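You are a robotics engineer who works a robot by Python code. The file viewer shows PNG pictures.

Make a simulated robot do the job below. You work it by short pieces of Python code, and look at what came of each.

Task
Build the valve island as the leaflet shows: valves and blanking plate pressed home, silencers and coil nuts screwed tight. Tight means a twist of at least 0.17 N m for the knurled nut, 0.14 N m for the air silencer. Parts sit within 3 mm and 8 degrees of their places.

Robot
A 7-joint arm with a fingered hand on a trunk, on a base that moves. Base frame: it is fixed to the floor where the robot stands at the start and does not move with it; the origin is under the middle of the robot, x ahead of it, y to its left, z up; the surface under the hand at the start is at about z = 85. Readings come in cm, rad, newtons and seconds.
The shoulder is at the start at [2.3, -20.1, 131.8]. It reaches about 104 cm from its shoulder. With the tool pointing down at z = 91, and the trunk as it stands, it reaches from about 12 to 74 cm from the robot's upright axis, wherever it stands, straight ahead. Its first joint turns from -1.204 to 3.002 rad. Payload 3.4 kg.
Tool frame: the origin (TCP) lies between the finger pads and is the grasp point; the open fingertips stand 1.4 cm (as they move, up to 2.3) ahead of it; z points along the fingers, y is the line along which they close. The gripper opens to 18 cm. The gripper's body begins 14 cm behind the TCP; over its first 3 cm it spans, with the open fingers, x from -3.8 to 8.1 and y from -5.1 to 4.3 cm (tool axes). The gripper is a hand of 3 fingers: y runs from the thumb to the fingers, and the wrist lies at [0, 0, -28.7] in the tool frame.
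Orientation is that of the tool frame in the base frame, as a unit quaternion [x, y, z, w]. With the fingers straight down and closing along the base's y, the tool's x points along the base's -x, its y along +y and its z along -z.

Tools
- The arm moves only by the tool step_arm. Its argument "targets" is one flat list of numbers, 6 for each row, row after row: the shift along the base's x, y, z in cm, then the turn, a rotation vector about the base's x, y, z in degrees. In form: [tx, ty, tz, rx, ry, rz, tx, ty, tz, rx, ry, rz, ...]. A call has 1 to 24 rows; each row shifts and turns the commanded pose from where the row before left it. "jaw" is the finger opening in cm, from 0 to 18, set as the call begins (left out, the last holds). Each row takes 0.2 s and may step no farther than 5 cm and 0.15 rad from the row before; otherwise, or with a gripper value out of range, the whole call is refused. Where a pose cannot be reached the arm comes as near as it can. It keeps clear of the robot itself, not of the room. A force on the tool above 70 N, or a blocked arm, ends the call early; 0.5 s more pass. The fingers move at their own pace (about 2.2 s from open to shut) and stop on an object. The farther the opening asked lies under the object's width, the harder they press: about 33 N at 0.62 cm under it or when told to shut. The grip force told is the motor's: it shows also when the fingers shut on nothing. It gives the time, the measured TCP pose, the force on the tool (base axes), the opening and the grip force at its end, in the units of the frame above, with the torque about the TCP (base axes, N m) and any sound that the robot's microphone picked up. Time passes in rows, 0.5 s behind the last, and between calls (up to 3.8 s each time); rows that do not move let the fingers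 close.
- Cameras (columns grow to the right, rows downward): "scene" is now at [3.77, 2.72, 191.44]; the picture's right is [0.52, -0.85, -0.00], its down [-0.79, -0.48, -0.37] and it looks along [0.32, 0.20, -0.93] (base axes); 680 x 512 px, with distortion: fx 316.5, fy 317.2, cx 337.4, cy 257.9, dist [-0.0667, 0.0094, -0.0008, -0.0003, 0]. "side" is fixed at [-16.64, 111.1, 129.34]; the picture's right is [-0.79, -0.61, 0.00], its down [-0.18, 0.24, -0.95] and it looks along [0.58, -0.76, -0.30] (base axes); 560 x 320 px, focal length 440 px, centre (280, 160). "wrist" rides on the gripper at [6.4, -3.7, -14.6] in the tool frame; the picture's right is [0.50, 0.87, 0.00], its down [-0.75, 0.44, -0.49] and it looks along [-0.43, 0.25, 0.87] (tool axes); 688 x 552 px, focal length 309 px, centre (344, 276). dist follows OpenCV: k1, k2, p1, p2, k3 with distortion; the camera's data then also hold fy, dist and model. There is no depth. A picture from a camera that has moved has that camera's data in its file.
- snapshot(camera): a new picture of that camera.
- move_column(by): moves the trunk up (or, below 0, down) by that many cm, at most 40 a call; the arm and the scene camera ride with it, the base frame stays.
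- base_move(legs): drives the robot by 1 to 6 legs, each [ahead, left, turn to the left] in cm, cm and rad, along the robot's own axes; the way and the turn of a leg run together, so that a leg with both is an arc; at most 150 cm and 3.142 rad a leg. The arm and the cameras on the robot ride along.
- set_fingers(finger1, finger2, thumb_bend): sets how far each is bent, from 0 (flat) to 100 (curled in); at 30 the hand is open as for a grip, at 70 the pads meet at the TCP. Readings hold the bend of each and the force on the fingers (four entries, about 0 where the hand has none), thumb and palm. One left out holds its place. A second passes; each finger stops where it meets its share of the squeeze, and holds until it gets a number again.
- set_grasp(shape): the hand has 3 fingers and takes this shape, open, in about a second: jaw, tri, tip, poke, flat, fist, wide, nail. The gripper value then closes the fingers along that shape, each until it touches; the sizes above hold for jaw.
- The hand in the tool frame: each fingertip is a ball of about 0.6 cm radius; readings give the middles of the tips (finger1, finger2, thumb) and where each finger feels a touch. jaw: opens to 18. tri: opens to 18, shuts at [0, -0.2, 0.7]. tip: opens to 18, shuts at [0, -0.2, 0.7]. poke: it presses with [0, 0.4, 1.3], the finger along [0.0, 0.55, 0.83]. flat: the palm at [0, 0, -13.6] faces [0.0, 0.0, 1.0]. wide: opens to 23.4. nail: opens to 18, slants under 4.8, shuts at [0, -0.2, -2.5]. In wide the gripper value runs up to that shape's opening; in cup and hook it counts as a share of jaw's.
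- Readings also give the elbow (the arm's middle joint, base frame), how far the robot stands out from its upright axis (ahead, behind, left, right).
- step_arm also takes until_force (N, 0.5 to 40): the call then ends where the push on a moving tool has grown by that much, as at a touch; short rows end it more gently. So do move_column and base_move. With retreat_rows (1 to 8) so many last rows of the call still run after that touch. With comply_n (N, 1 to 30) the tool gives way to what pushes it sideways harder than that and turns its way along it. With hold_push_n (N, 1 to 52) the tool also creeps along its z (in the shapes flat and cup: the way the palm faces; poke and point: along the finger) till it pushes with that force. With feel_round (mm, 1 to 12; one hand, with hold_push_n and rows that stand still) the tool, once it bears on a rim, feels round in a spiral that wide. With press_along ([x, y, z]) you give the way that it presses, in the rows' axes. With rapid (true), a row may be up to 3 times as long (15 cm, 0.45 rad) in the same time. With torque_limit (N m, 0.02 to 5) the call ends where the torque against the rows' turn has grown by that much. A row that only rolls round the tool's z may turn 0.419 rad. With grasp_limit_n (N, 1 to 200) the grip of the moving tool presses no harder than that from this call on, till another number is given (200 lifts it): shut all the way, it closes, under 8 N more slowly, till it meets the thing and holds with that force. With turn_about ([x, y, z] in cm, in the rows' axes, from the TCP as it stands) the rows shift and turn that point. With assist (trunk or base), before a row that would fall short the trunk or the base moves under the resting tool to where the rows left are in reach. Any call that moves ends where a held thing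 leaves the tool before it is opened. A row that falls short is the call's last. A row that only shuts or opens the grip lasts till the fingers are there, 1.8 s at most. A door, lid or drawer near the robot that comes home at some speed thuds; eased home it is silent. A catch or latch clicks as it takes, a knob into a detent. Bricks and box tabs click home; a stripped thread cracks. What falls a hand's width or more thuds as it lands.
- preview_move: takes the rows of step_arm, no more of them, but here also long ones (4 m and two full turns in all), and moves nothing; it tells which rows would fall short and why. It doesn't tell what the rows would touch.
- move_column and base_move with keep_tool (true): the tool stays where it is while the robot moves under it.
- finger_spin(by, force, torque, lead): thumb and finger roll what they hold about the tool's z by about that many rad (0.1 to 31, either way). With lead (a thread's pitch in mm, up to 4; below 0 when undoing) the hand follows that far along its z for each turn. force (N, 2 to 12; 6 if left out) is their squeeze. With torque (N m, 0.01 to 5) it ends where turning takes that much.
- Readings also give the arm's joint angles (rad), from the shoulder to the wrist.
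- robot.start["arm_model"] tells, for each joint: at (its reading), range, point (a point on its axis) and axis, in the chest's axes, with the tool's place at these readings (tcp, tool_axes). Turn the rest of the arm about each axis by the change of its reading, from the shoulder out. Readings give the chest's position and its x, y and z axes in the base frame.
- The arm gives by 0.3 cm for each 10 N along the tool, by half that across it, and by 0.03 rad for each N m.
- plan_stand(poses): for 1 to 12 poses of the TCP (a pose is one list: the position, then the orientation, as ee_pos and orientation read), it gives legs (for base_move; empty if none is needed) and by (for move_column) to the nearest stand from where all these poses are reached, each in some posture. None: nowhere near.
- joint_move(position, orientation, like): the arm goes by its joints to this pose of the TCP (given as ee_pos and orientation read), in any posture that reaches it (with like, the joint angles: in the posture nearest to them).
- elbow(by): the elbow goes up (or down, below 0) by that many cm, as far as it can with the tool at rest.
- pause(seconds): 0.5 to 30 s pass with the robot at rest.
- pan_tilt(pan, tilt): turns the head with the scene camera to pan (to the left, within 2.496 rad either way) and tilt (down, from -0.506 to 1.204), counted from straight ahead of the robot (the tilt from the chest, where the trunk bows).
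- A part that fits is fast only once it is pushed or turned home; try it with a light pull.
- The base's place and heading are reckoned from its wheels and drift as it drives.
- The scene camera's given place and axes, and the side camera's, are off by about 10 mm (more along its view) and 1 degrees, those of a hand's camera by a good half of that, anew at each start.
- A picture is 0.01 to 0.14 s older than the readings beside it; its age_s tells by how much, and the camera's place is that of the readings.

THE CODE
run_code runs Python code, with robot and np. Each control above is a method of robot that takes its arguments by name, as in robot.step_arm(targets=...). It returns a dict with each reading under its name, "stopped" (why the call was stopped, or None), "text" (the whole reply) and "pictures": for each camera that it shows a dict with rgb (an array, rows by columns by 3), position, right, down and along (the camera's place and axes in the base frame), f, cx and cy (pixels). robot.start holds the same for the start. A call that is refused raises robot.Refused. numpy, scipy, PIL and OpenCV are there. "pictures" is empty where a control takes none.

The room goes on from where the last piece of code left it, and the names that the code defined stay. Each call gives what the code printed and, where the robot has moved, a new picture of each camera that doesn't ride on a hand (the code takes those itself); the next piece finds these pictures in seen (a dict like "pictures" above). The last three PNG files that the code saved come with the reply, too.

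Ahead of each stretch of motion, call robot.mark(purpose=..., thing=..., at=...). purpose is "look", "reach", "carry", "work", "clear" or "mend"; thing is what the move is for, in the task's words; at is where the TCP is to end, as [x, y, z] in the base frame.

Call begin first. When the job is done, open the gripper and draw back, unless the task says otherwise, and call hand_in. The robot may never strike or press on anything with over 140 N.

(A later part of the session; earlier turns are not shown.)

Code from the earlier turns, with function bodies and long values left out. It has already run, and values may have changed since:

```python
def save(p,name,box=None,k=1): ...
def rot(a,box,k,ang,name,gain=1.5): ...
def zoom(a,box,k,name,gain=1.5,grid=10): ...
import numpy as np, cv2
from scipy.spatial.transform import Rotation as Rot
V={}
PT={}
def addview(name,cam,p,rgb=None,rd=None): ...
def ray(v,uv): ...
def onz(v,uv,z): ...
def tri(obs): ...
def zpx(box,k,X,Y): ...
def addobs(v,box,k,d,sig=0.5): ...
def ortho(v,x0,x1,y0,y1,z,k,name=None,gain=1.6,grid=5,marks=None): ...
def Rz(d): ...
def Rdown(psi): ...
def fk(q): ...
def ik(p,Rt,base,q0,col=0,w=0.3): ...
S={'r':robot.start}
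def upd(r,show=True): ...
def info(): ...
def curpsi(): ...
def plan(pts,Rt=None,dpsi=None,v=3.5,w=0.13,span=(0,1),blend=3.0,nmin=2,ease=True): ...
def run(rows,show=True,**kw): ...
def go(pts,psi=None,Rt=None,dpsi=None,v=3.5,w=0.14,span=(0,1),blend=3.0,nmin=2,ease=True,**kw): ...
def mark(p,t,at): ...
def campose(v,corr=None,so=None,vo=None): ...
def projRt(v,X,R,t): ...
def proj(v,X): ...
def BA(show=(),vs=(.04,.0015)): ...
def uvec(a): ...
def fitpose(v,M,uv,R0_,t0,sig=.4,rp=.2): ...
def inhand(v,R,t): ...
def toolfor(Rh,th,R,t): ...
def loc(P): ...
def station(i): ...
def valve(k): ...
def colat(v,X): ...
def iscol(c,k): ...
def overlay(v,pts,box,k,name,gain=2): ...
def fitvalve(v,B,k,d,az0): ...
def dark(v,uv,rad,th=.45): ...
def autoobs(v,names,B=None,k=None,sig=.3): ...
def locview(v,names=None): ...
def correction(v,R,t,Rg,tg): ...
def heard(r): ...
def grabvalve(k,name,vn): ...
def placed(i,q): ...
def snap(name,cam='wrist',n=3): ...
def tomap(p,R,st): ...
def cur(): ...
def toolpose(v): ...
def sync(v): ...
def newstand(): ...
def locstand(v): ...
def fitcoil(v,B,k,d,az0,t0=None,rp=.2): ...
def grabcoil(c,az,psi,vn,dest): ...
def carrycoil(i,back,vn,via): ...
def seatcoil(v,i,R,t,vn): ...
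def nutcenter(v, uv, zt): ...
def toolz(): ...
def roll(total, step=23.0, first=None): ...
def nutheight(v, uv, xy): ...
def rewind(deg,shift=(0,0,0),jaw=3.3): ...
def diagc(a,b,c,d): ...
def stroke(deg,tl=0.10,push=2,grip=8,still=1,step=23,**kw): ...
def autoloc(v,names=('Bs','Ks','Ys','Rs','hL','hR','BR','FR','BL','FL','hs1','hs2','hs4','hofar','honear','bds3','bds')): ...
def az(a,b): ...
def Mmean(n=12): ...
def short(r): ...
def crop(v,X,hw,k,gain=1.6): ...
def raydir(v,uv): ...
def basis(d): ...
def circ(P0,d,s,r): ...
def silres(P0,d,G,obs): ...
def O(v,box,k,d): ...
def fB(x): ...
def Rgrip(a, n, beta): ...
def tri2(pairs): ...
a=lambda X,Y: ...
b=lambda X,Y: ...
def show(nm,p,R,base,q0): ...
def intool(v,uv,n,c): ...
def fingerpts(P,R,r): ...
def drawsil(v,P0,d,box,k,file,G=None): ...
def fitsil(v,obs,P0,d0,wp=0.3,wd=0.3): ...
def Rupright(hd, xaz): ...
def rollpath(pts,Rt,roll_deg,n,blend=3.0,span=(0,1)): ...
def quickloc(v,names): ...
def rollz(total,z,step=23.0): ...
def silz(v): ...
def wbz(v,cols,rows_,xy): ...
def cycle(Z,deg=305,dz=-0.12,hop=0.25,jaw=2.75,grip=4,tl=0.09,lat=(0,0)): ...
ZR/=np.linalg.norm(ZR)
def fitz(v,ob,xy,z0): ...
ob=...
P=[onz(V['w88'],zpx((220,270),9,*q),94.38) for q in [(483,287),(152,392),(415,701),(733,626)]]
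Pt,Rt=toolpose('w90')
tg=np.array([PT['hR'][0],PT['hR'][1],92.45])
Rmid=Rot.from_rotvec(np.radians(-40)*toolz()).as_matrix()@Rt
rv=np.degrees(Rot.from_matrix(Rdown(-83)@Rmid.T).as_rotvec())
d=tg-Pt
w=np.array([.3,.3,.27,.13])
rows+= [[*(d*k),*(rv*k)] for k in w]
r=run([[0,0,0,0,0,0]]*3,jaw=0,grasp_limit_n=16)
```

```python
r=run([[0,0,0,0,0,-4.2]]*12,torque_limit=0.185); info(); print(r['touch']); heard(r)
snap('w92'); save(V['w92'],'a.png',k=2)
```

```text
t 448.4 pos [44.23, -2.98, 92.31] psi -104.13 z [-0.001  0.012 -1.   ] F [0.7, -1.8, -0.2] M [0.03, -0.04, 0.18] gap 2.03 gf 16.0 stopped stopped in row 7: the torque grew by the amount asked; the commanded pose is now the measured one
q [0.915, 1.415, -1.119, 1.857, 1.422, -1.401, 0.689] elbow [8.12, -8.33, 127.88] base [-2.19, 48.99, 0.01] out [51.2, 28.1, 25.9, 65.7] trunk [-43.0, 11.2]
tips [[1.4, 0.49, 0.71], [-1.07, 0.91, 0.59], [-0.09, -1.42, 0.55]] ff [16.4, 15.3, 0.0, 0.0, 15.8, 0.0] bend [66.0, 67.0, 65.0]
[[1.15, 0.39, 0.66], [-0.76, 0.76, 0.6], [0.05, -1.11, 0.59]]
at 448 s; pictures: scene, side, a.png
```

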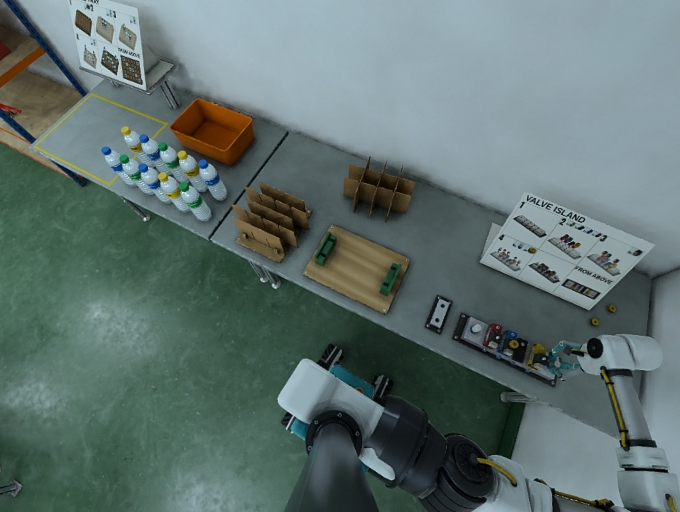

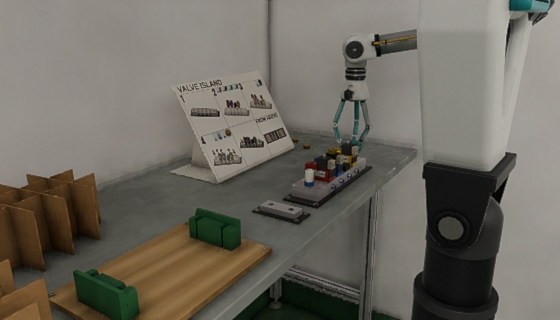

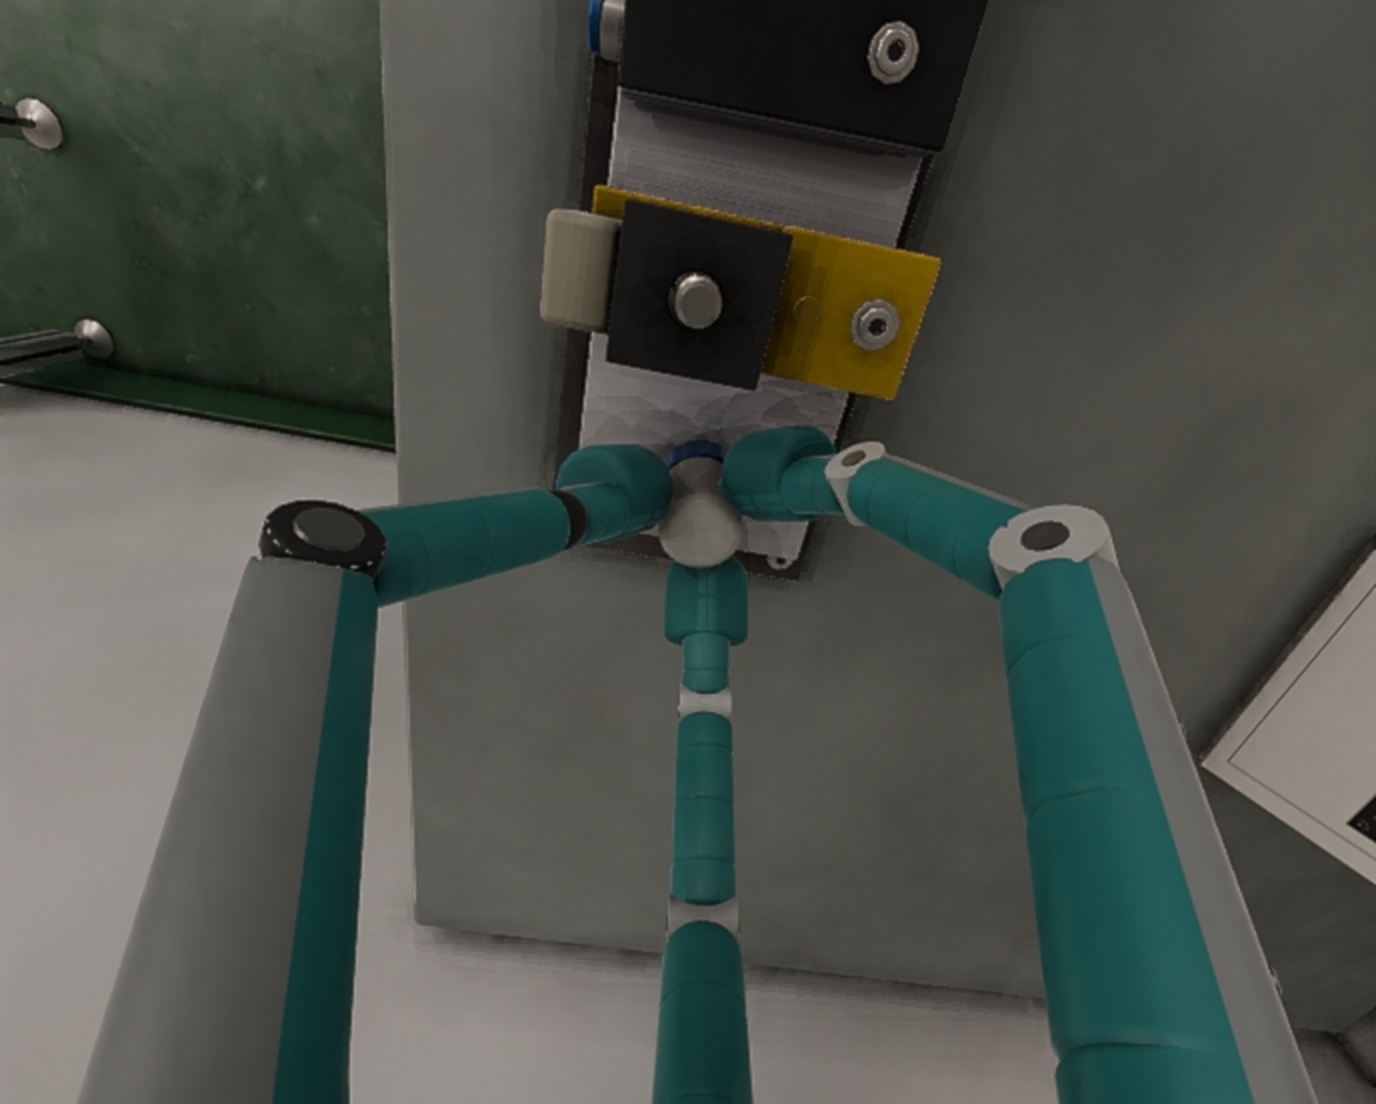

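```python
mark('clear','air silencer',[44.3,-2.9,95.0])
r=run([[0,0,0,0,0,0],[0,0,0.9,0,0,0],[0,-0.05,1.7,0,0,0]],jaw=3.9); heard(r)
mark('reach','knurled nut',[76.5,-18.9,86.5])
p,R=cur()
rows=plan([p+[0.8,-0.2,3.5],[58,1.0,100]],Rt=Rdown(-44),dpsi=60,v=3.0,w=0.14,span=(0.05,1),blend=3)
print(np.round(rows,2))
pv=robot.preview_move(targets=[float(x) for x in np.ravel(rows[:24])])['text']; print(pv)
assert 'every row' in pv
r=run(rows); info(); heard(r)
```

```text
t 450.4 pos [44.15, -3.05, 94.86] psi -104.38 z [-0.005  0.009 -1.   ] F [-0.8, -0.5, 0.3] M [0.01, 0.0, 0.0] gap 4.01 gf 0.1 stopped None
[[ 0.17 -0.04  0.75  0.    0.    0.  ]
 [ 0.5  -0.05  1.65 -0.05 -0.03  6.13]
 [ 1.64  0.44  1.17 -0.06 -0.05  7.89]
 [ 1.97  0.68  0.36 -0.05 -0.05  7.89]
 [ 1.98  0.7   0.25 -0.05 -0.06  7.89]
 [ 1.98  0.7   0.25 -0.04 -0.07  7.89]
 [ 1.98  0.7   0.25 -0.03 -0.07  7.89]
 [ 1.98  0.7   0.25 -0.02 -0.07  7.89]
 [ 1.3   0.46  0.16 -0.01 -0.05  5.16]
 [ 0.53  0.19  0.07 -0.   -0.02  2.12]]
every row is in reach
fingertips at the last pose, as now bent (base frame): [[57.5, 3.9, 99.5], [60.8, 0.9, 99.5], [56.6, -0.3, 99.4]]
t 452.9 pos [58.35, 1.58, 100.14] psi -43.79 z [ 0.003  0.001 -1.   ] F [-0.4, -0.4, 0.3] M [0.01, -0.02, 0.02] gap 4.01 gf 0.1 stopped None
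q [1.176, 1.028, -1.045, 1.482, 1.346, -1.723, -0.415] elbow [21.51, -2.34, 124.65] base [-2.19, 48.99, 0.01] out [67.4, 27.9, 25.9, 60.1] trunk [-42.4, 11.9]
tips [[2.18, 1.21, 0.72], [-2.25, 1.3, 0.66], [-0.03, -2.47, 0.72]] ff [0.0, 0.0, 0.0, 0.0, 0.0, 0.0] bend [62.0, 61.0, 61.0]
at 453 s; pictures: scene, side
```

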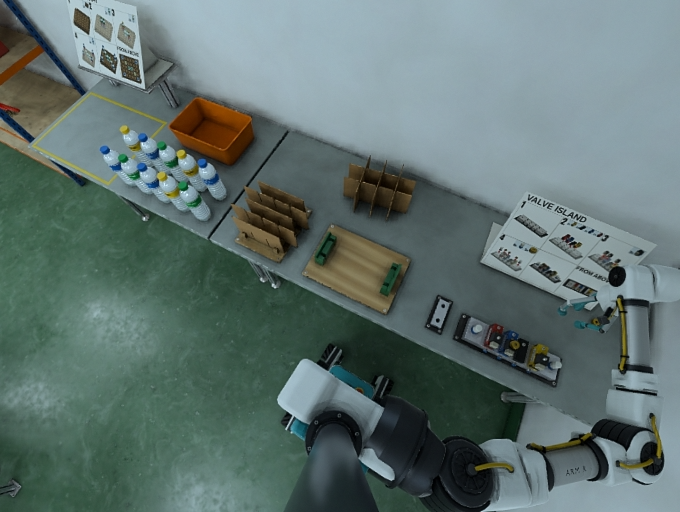

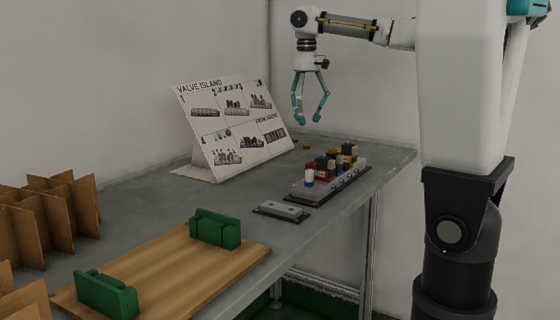

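```python
q=np.array(r['joint angles'])
for bs in [(8.8,29,0.01),(9.5,28.5,0.01)]:
    print(bs); show('nut3',[76.5,-18.8,86.4],Rdown(0),bs,q)
r=robot.base_move(legs=[[11.2,-20.4,0]]); upd(r); info(); newstand()
snap('w93'); save(V['w93'],'a.png',k=2)
for n in ['Bs','Ks','Ys','Rs','BR','FR','nut2','nut3']:
    print(n,np.round(2*(proj(V['w93'],np.array(PT[n]))+.5),0))
```

```text
(8.8, 29, 0.01)
   nut3 [ 1.13  0.71 -1.15  0.87  1.24 -1.46 -1.45] err 0.00 [ 40. -14. 120.]
(9.5, 28.5, 0.01)
   nut3 [ 1.11  0.74 -1.14  0.95  1.24 -1.47 -1.4 ] err 0.00 [ 40. -15. 120.]
t 455.3 pos [69.9, -18.66, 100.2] psi -43.79 z [ 0.003  0.003 -1.   ] F [0.8, 0.2, 0.0] M [0.02, -0.03, 0.01] gap 4.01 gf 0.0 stopped None
q [1.176, 1.03, -1.045, 1.482, 1.346, -1.721, -0.415] elbow [33.21, -22.38, 124.91] base [9.65, 28.85, 0.015] out [67.3, 28.7, 26.5, 60.1] trunk [-42.5, 11.8]
tips [[2.18, 1.21, 0.72], [-2.25, 1.3, 0.66], [-0.03, -2.47, 0.72]] ff [0.0, 0.0, 0.0, 0.0, 0.0, 0.0] bend [62.0, 61.0, 61.0]
Bs [ 2852. -2100.]
Ks [ 1975. -1423.]
Ys [ 1803. -1429.]
Rs [ 3594. -2581.]
BR [ 956. -459.]
FR [  910. -1040.]
nut2 [791. 333.]
nut3 [729. 523.]
at 455 s; pictures: scene, side, a.png
```

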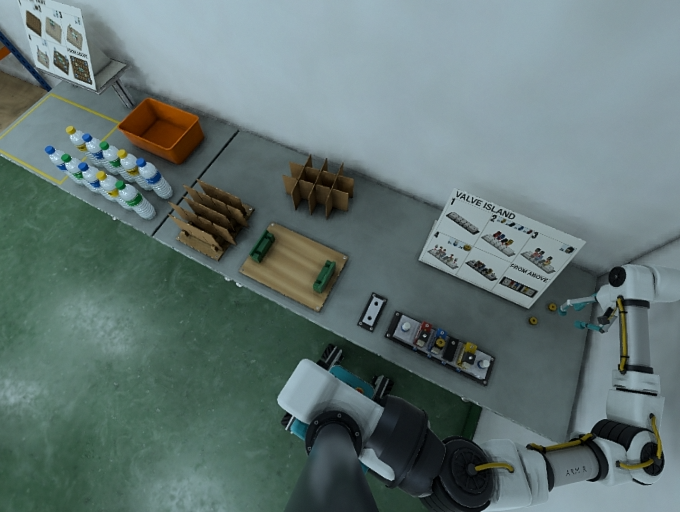

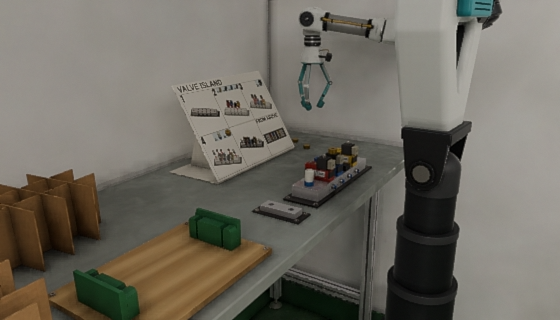

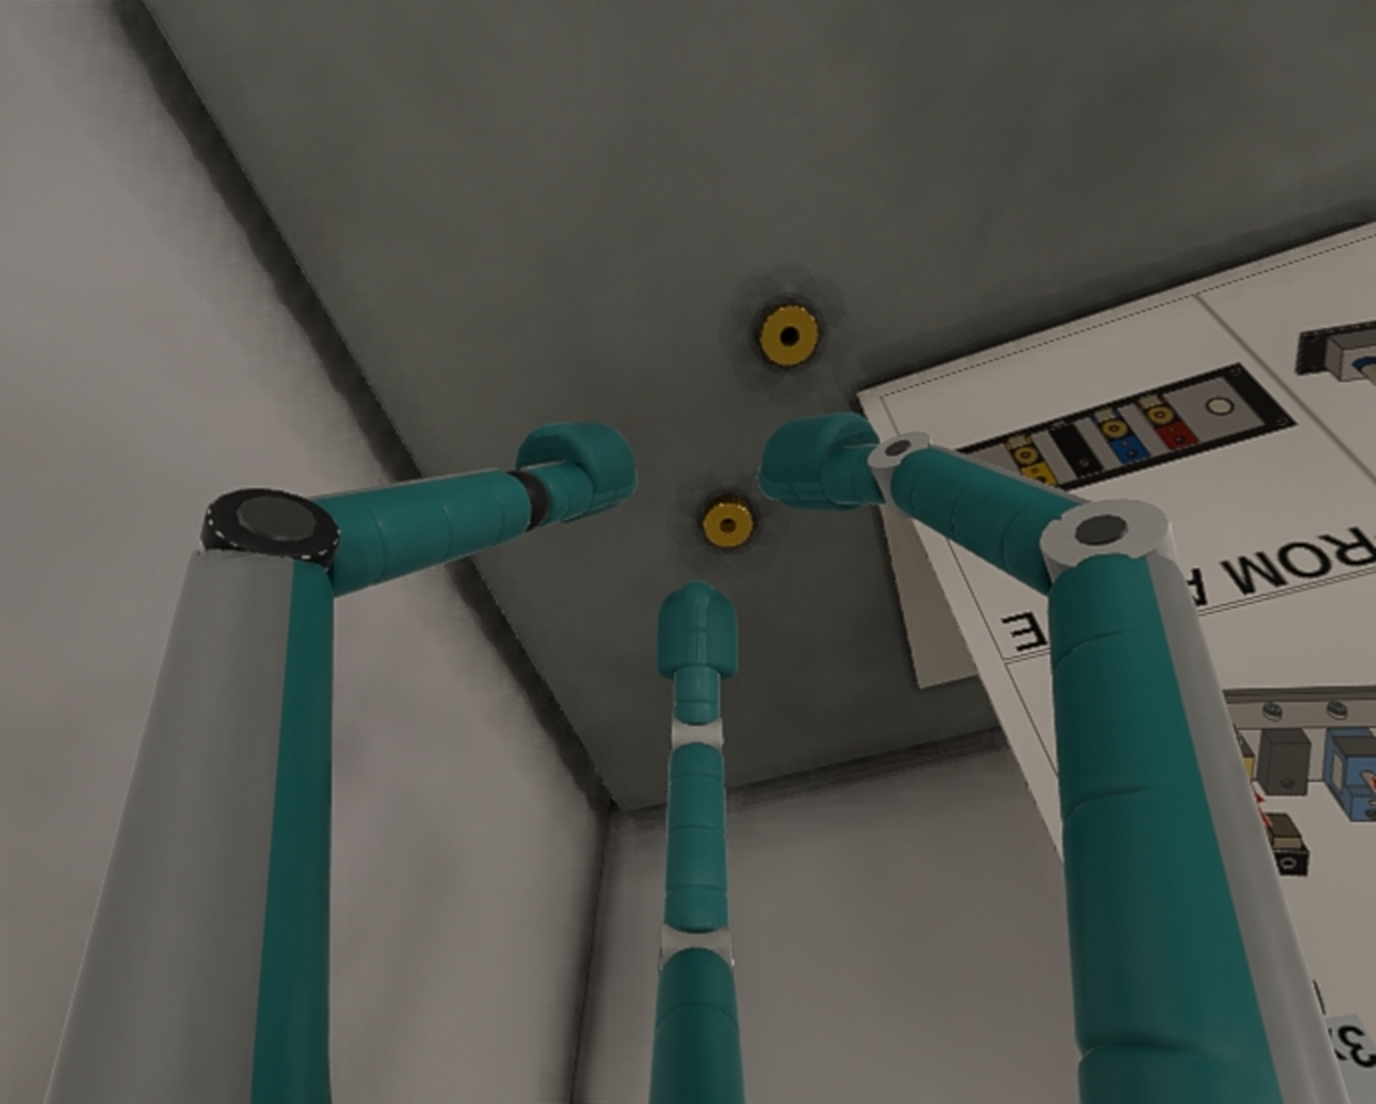

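```python
autoobs('w93',{'nut2':(789,335),'nut3':(728,525)})
locstand('w93'); print(toolpose('w93')[0]); sync('w93')
n3=onz(V['w93'],np.array([728,525])/2-.5,85.94); print(n3)
hov=np.r_[n3[:2],88.8]
rows=plan([[75.0,-19.4,94.5],hov],Rt=Rdown(0),dpsi=44,v=2.2,w=0.14,span=(0,0.85),blend=3)
print(np.round(rows,2))
pv=robot.preview_move(targets=[float(x) for x in np.ravel(rows[:24])])['text']; print(pv)
assert 'every row' in pv
r=run(rows); info(); heard(r)
snap('w94'); save(V['w94'],'a.png',k=2); zoom(V['w94'],(295,195,395,295),9,'b.png',gain=2.0)
```

```text
[('nut2', [0.3, 0.7]), ('nut3', [0.0, 0.2])]
stand off [-0.223 -0.317 -0.007] view [-0.002  0.002 -0.005  0.     0.    -0.   ] [('nut2', 0.0), ('nut3', 0.0)]
[ 69.517 -19.176 100.097]
[ 76.528 -19.145  85.94 ]
[[ 0.49 -0.02 -0.5  -0.02  0.    2.66]
 [ 1.1  -0.04 -1.12 -0.04  0.01  5.99]
 [ 1.34 -0.05 -1.37 -0.05  0.    7.33]
 [ 1.29 -0.05 -1.42 -0.05 -0.    7.33]
 [ 1.05 -0.   -1.6  -0.05 -0.01  7.33]
 [ 0.77  0.04 -1.75 -0.05 -0.02  7.33]
 [ 0.52  0.08 -1.84 -0.04 -0.02  6.28]
 [ 0.32  0.05 -1.21  0.    0.    0.  ]
 [ 0.13  0.02 -0.5   0.    0.    0.  ]]
every row is in reach
fingertips at the last pose, as now bent (base frame): [[74.6, -17.5, 88.1], [79.0, -17.4, 88.2], [76.9, -21.2, 88.2]]
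t 458.2 pos [76.89, -18.57, 88.88] psi 0.46 z [ 0.002 -0.002 -1.   ] F [0.9, -0.4, -0.7] M [0.0, -0.02, 0.02] gap 4.01 gf 0.1 stopped None
q [1.166, 0.763, -1.155, 0.998, 1.251, -1.508, -1.382] elbow [39.73, -15.34, 121.26] base [9.66, 28.9, 0.015] out [73.9, 28.7, 26.5, 55.9] trunk [-42.5, 11.8]
tips [[2.18, 1.21, 0.72], [-2.25, 1.3, 0.66], [-0.03, -2.47, 0.72]] ff [0.0, 0.0, 0.0, 0.0, 0.0, 0.0] bend [62.0, 61.0, 61.0]
at 458 s; pictures: scene, side, a.png, b.png
```

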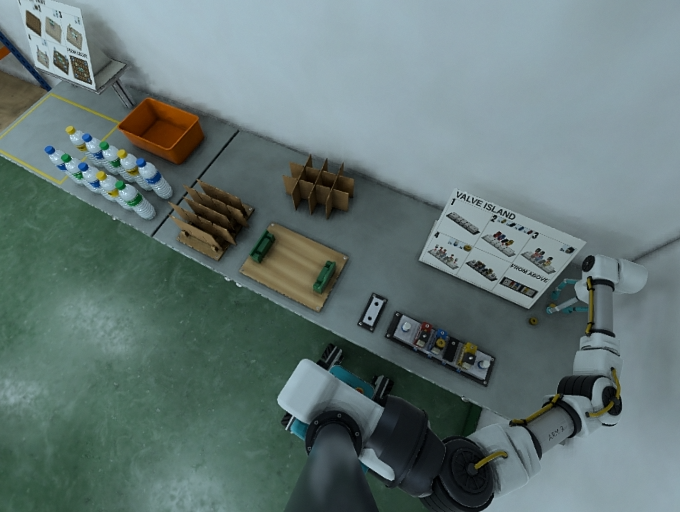

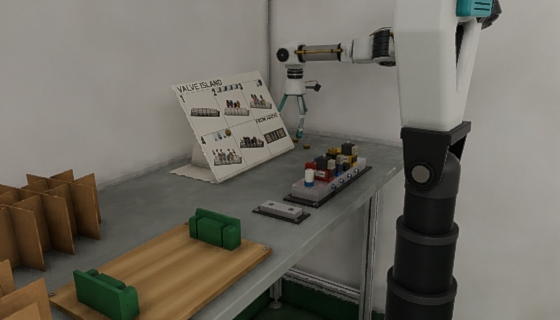

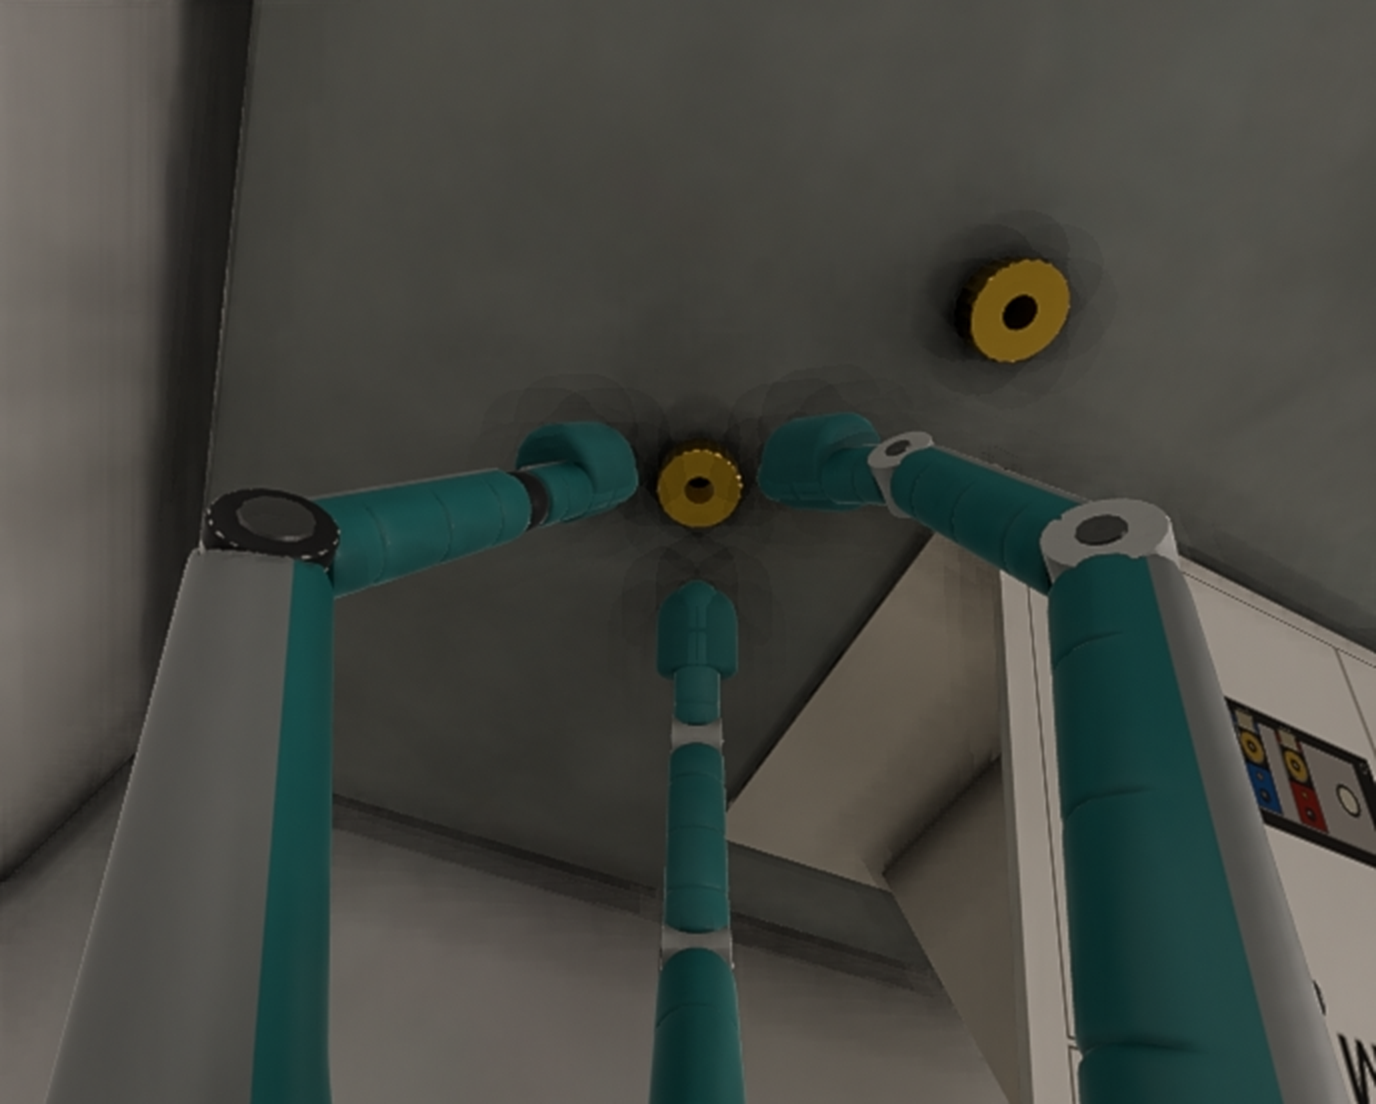

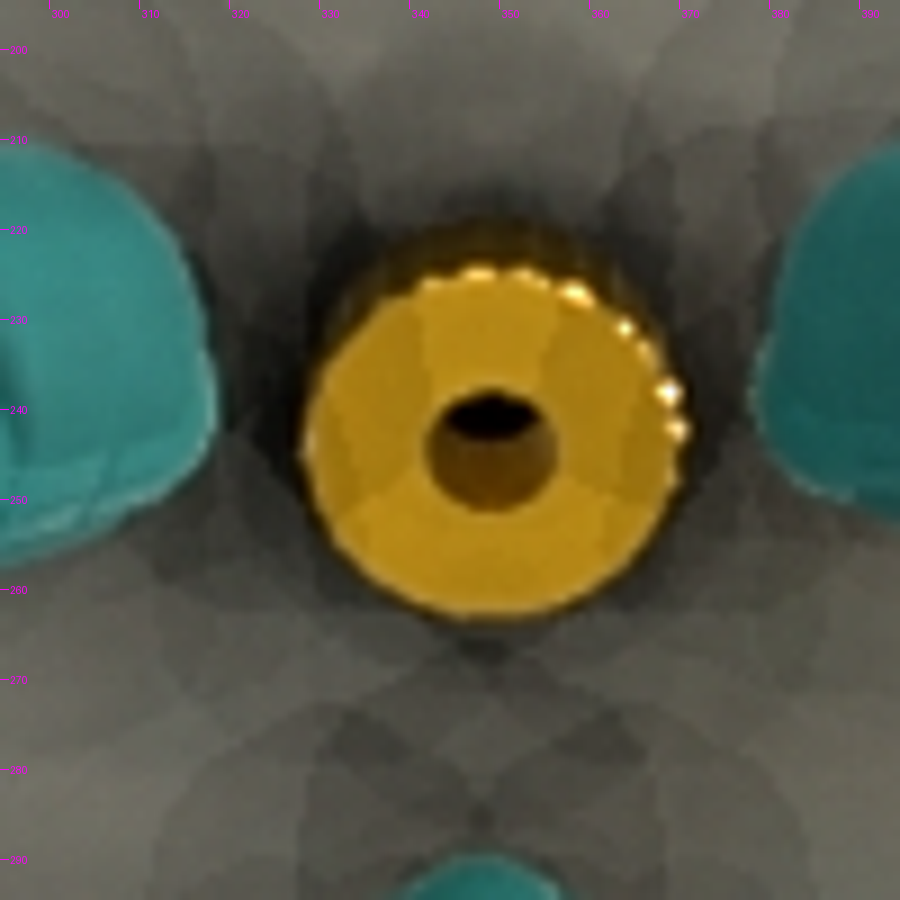

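```python
import inspect
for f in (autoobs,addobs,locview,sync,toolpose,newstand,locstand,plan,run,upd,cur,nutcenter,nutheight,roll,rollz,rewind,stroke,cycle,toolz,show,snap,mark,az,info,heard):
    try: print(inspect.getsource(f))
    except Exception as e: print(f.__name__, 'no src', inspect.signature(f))
print(PT)
save(V['w94'],'a.png',k=2)
```

```text
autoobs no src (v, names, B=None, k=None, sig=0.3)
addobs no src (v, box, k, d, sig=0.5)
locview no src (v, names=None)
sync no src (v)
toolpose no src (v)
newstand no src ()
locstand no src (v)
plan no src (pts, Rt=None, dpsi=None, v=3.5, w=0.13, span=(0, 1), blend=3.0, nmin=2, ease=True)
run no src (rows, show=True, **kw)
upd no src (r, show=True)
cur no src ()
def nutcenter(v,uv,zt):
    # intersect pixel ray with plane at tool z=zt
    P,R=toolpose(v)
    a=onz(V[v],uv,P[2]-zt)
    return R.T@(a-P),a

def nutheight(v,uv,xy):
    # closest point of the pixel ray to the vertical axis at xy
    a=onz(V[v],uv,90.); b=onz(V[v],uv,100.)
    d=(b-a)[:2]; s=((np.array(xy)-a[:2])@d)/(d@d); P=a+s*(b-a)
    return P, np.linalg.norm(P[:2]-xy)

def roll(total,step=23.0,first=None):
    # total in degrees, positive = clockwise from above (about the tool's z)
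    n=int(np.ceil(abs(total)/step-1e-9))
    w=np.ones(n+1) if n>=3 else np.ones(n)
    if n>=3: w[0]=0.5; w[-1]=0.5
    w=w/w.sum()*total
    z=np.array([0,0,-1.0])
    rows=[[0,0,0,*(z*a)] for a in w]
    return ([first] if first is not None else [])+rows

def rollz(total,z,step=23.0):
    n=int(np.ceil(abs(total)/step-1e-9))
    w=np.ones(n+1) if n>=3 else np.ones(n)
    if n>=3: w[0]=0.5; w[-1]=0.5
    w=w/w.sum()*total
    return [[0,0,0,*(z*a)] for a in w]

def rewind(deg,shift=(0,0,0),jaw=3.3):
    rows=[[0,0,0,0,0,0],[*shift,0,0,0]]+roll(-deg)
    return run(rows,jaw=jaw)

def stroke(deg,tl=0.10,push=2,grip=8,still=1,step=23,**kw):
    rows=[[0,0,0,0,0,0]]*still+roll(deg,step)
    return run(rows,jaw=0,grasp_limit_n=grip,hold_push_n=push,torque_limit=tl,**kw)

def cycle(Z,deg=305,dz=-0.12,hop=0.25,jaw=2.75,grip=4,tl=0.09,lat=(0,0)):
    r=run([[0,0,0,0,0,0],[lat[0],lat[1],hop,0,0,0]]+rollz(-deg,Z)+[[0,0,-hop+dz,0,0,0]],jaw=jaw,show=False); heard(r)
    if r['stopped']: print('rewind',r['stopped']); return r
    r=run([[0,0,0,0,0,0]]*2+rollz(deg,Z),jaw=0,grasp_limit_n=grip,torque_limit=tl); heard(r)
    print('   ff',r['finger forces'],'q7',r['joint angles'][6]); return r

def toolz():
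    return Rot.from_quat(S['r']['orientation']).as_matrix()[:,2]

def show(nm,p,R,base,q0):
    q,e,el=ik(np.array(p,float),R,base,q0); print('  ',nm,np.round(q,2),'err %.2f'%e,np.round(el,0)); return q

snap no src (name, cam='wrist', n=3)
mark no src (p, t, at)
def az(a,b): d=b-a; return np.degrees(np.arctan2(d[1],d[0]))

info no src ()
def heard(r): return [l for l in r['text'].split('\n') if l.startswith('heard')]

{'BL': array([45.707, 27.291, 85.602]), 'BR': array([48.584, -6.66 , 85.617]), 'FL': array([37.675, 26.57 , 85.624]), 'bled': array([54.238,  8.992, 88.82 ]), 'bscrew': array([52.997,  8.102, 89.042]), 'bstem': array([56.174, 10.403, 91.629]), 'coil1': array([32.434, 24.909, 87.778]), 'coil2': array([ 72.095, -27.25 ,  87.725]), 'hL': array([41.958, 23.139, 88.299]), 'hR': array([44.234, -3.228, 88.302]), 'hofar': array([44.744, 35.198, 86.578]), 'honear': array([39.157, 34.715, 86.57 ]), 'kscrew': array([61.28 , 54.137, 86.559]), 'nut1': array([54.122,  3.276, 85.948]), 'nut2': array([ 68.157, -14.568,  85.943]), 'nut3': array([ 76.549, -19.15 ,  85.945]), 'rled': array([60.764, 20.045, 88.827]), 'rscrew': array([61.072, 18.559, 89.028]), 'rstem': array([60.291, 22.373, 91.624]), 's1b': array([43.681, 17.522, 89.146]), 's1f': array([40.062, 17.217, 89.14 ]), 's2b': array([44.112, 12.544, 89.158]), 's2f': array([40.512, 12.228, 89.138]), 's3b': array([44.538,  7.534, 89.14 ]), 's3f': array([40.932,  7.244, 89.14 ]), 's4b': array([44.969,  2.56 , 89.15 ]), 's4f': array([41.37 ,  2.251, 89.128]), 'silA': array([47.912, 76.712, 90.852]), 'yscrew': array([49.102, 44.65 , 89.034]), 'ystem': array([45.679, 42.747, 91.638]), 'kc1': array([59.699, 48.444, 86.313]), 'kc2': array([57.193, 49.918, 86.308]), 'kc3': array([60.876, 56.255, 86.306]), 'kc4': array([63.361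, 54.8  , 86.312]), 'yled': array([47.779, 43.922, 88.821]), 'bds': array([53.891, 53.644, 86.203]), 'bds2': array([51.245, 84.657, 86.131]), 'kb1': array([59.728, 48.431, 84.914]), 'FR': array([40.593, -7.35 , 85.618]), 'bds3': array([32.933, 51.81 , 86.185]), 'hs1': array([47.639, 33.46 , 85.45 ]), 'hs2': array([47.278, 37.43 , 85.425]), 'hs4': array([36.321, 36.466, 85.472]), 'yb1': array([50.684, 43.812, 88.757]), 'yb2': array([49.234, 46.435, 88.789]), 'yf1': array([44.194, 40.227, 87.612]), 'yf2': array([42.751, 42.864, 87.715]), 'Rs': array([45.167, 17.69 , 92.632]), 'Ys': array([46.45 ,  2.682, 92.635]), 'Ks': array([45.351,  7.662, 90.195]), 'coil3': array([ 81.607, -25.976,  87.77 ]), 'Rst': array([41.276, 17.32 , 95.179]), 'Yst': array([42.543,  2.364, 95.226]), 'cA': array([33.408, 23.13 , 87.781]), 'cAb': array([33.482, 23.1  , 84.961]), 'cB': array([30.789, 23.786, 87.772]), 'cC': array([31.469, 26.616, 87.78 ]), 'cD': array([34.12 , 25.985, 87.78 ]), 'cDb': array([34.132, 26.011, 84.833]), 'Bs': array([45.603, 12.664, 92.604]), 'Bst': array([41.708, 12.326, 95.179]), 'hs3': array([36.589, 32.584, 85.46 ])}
at 458 s; pictures: a.png
```

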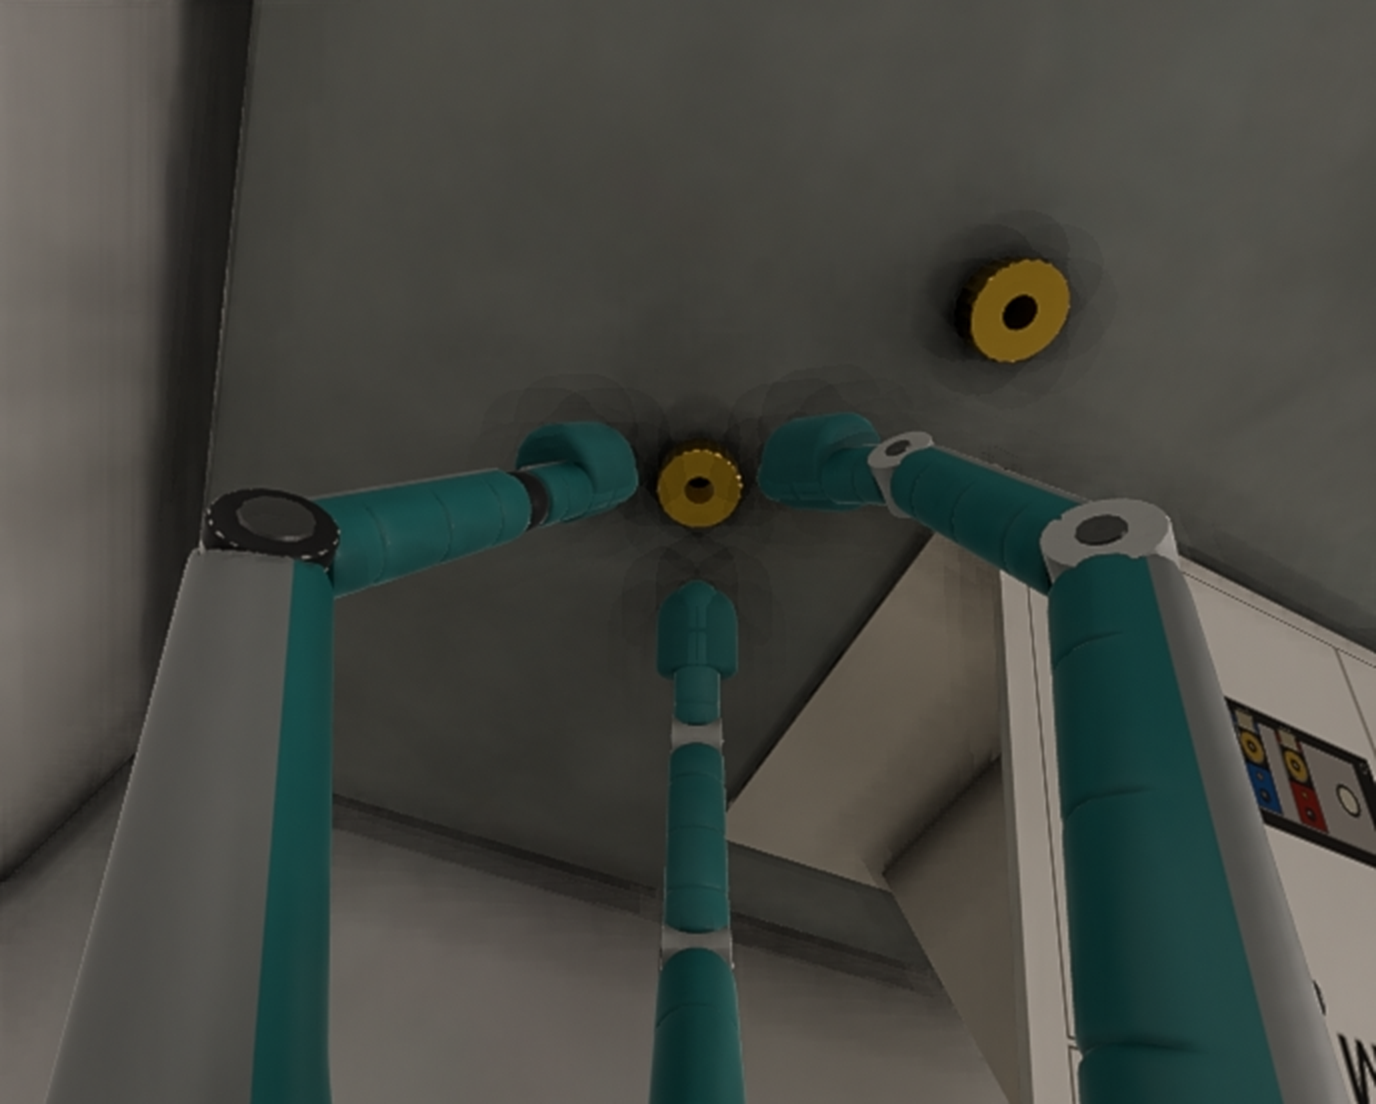

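```python
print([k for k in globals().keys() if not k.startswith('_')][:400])
print(V['w94'].keys())
try:
    P,R=toolpose('w94'); print(P,R)
except Exception as e: print(e)
print(cur())
print(onz(V['w94'],(295+492/9,195+451/9),85.94), onz(V['w94'],(510,156),85.94))
print(S['r']['text'])
```

```text
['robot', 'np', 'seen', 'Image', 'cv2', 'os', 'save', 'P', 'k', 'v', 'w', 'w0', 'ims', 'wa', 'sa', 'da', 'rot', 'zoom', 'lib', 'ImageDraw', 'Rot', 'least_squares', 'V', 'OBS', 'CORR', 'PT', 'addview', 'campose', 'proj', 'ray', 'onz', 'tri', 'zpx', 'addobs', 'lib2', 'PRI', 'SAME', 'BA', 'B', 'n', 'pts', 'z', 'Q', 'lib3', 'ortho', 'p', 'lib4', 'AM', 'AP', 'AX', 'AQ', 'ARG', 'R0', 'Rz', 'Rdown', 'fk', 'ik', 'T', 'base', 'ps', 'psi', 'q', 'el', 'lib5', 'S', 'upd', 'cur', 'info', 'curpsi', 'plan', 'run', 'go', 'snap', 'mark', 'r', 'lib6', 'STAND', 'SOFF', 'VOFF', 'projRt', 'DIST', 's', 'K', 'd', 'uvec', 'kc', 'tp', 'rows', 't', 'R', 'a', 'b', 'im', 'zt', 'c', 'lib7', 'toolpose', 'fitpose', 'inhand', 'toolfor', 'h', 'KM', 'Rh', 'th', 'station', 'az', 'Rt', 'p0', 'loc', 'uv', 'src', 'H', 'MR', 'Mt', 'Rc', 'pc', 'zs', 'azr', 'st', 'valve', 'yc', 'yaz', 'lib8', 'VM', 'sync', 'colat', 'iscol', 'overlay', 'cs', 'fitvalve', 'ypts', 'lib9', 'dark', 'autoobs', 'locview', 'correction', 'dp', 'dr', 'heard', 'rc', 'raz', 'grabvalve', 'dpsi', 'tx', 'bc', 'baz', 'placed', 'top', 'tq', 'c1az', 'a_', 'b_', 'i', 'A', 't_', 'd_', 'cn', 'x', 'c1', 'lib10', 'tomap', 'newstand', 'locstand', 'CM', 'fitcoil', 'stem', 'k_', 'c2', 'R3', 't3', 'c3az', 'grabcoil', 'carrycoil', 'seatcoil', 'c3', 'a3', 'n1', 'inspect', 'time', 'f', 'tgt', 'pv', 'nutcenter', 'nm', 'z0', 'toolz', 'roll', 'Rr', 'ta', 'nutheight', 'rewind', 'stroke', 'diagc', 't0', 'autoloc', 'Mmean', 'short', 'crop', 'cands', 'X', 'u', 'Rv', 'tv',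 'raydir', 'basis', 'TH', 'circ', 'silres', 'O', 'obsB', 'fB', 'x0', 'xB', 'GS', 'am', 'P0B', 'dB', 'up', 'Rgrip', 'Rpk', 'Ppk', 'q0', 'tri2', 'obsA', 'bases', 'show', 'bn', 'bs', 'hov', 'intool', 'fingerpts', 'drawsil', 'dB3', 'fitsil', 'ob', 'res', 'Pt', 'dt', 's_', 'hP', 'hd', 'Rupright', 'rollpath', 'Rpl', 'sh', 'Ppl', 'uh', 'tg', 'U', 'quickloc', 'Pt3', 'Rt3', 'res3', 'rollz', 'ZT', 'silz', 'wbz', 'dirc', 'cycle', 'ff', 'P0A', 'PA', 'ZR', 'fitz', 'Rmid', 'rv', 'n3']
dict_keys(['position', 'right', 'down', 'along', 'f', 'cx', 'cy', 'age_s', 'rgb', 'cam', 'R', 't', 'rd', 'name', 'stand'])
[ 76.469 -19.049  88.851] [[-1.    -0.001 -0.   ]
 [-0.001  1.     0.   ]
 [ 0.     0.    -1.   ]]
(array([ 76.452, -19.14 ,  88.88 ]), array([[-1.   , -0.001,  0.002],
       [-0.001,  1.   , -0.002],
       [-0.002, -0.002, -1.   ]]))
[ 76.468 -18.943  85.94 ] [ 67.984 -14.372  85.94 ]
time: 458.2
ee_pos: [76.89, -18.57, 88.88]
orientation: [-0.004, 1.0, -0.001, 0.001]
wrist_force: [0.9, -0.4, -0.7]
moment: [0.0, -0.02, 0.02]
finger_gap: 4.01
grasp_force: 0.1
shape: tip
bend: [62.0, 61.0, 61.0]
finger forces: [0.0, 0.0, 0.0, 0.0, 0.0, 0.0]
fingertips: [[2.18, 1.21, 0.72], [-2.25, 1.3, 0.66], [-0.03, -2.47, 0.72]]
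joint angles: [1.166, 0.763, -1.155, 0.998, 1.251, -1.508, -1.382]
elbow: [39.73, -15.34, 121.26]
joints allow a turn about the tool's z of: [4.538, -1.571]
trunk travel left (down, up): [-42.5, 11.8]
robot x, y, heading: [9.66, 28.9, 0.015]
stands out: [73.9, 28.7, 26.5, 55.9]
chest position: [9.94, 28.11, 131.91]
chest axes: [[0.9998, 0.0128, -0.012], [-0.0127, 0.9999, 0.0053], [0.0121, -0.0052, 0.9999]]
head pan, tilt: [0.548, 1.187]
at 458 s; pictures: none, as the robot has not moved
```

```python
mark('reach','knurled nut',[76.47,-18.94,86.4])
rows=[[0,0.1,-0.7,0,0,0],[0,0,-0.7,0,0,0],[0,0,-0.5,0,0,0],[0,0,-0.3,0,0,0],[0,0,-0.2,0,0,0],[0,0,-0.12,0,0,0]]
r=run(rows,jaw=3.8,until_force=2.5)
print(r['stopped'],r['ee_pos'],r['wrist_force'],r['finger forces'])
```

```text
t 460.0 pos [76.67, -18.56, 86.42] psi 0.46 z [ 0.002 -0.002 -1.   ] F [0.2, -0.3, 1.9] M [0.0, 0.02, 0.02] gap 3.96 gf 0.1 stopped None
None [76.67, -18.56, 86.42] [0.2, -0.3, 1.9] [0.3, 1.4, 0.0, 0.0, 0.0, 0.0]
at 460 s; pictures: scene, side
```

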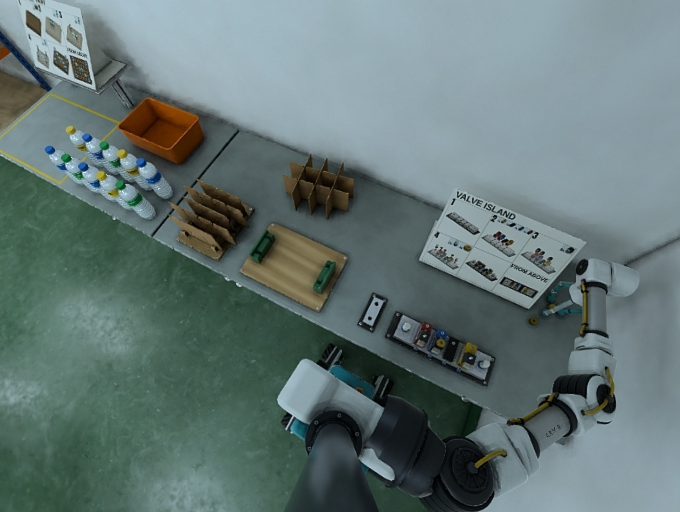

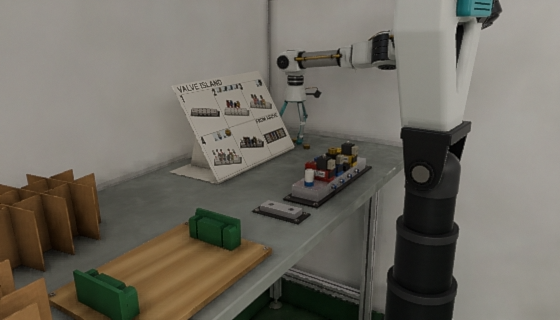

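```python
snap('w95'); zoom(V['w95'],(295,185,405,295),9,'a.png',1.5); print(toolpose('w95'))
```

```text
(array([ 76.37 , -19.04 ,  86.416]), array([[-1.   , -0.002,  0.   ],
       [-0.002,  1.   ,  0.002],
       [-0.   ,  0.002, -1.   ]]))
at 460 s; pictures: a.png
```

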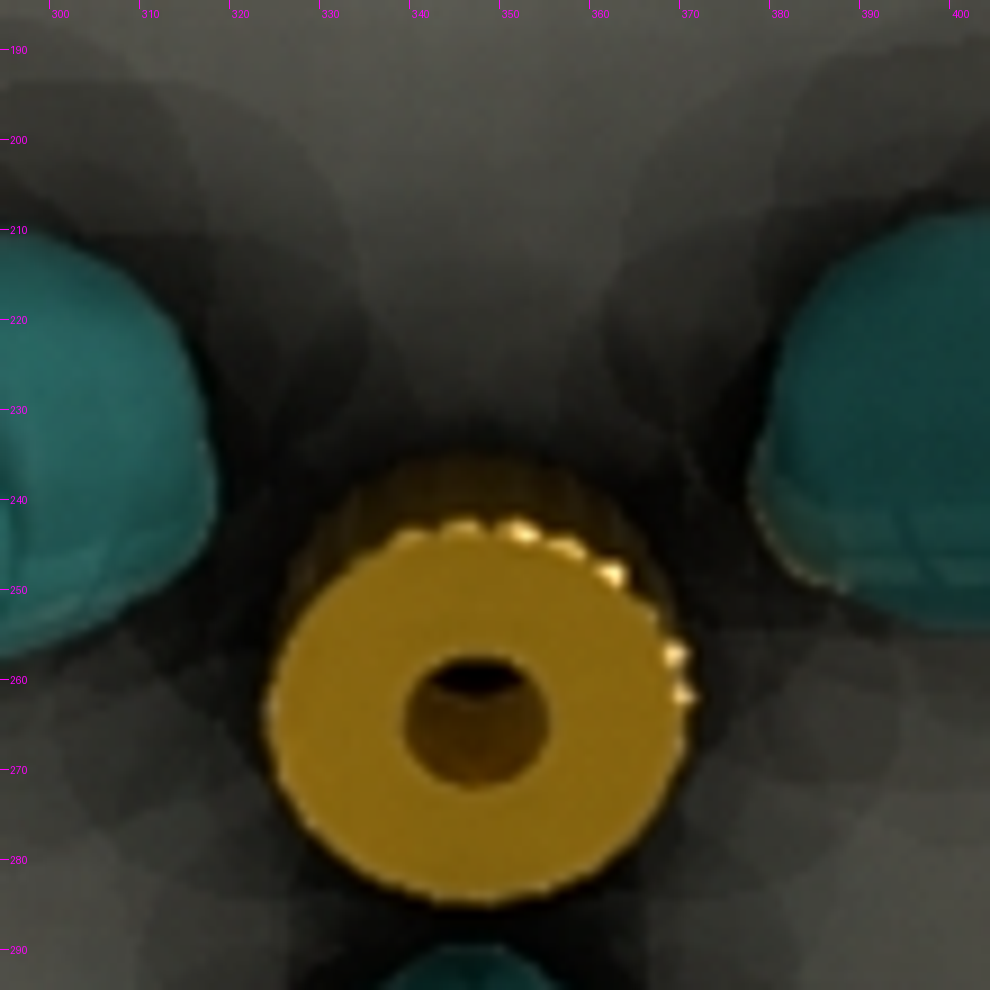

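```python
print(nutcenter('w95',(295+476/9,185+721/9),0.47))
r=run([[0,0,0,0,0,0]]*4,jaw=0,grasp_limit_n=8)
print(r['finger forces'],r['fingertips'])
snap('w96'); zoom(V['w96'],(295,195,405,305),9,'a.png',1.5)
```

```text
(array([-0.136,  0.055,  0.47 ]), array([ 76.506, -18.984,  85.946]))
t 461.9 pos [76.79, -18.6, 86.4] psi 0.46 z [ 0.002 -0.002 -1.   ] F [0.1, -0.5, 0.5] M [0.01, -0.02, 0.0] gap 2.47 gf 7.8 stopped None
[6.6, 7.7, 0.0, 0.1, 6.3, 0.1] [[1.41, 0.83, 0.54], [-1.39, 0.78, 0.75], [0.1, -1.71, 0.56]]
at 462 s; pictures: scene, side, a.png
```

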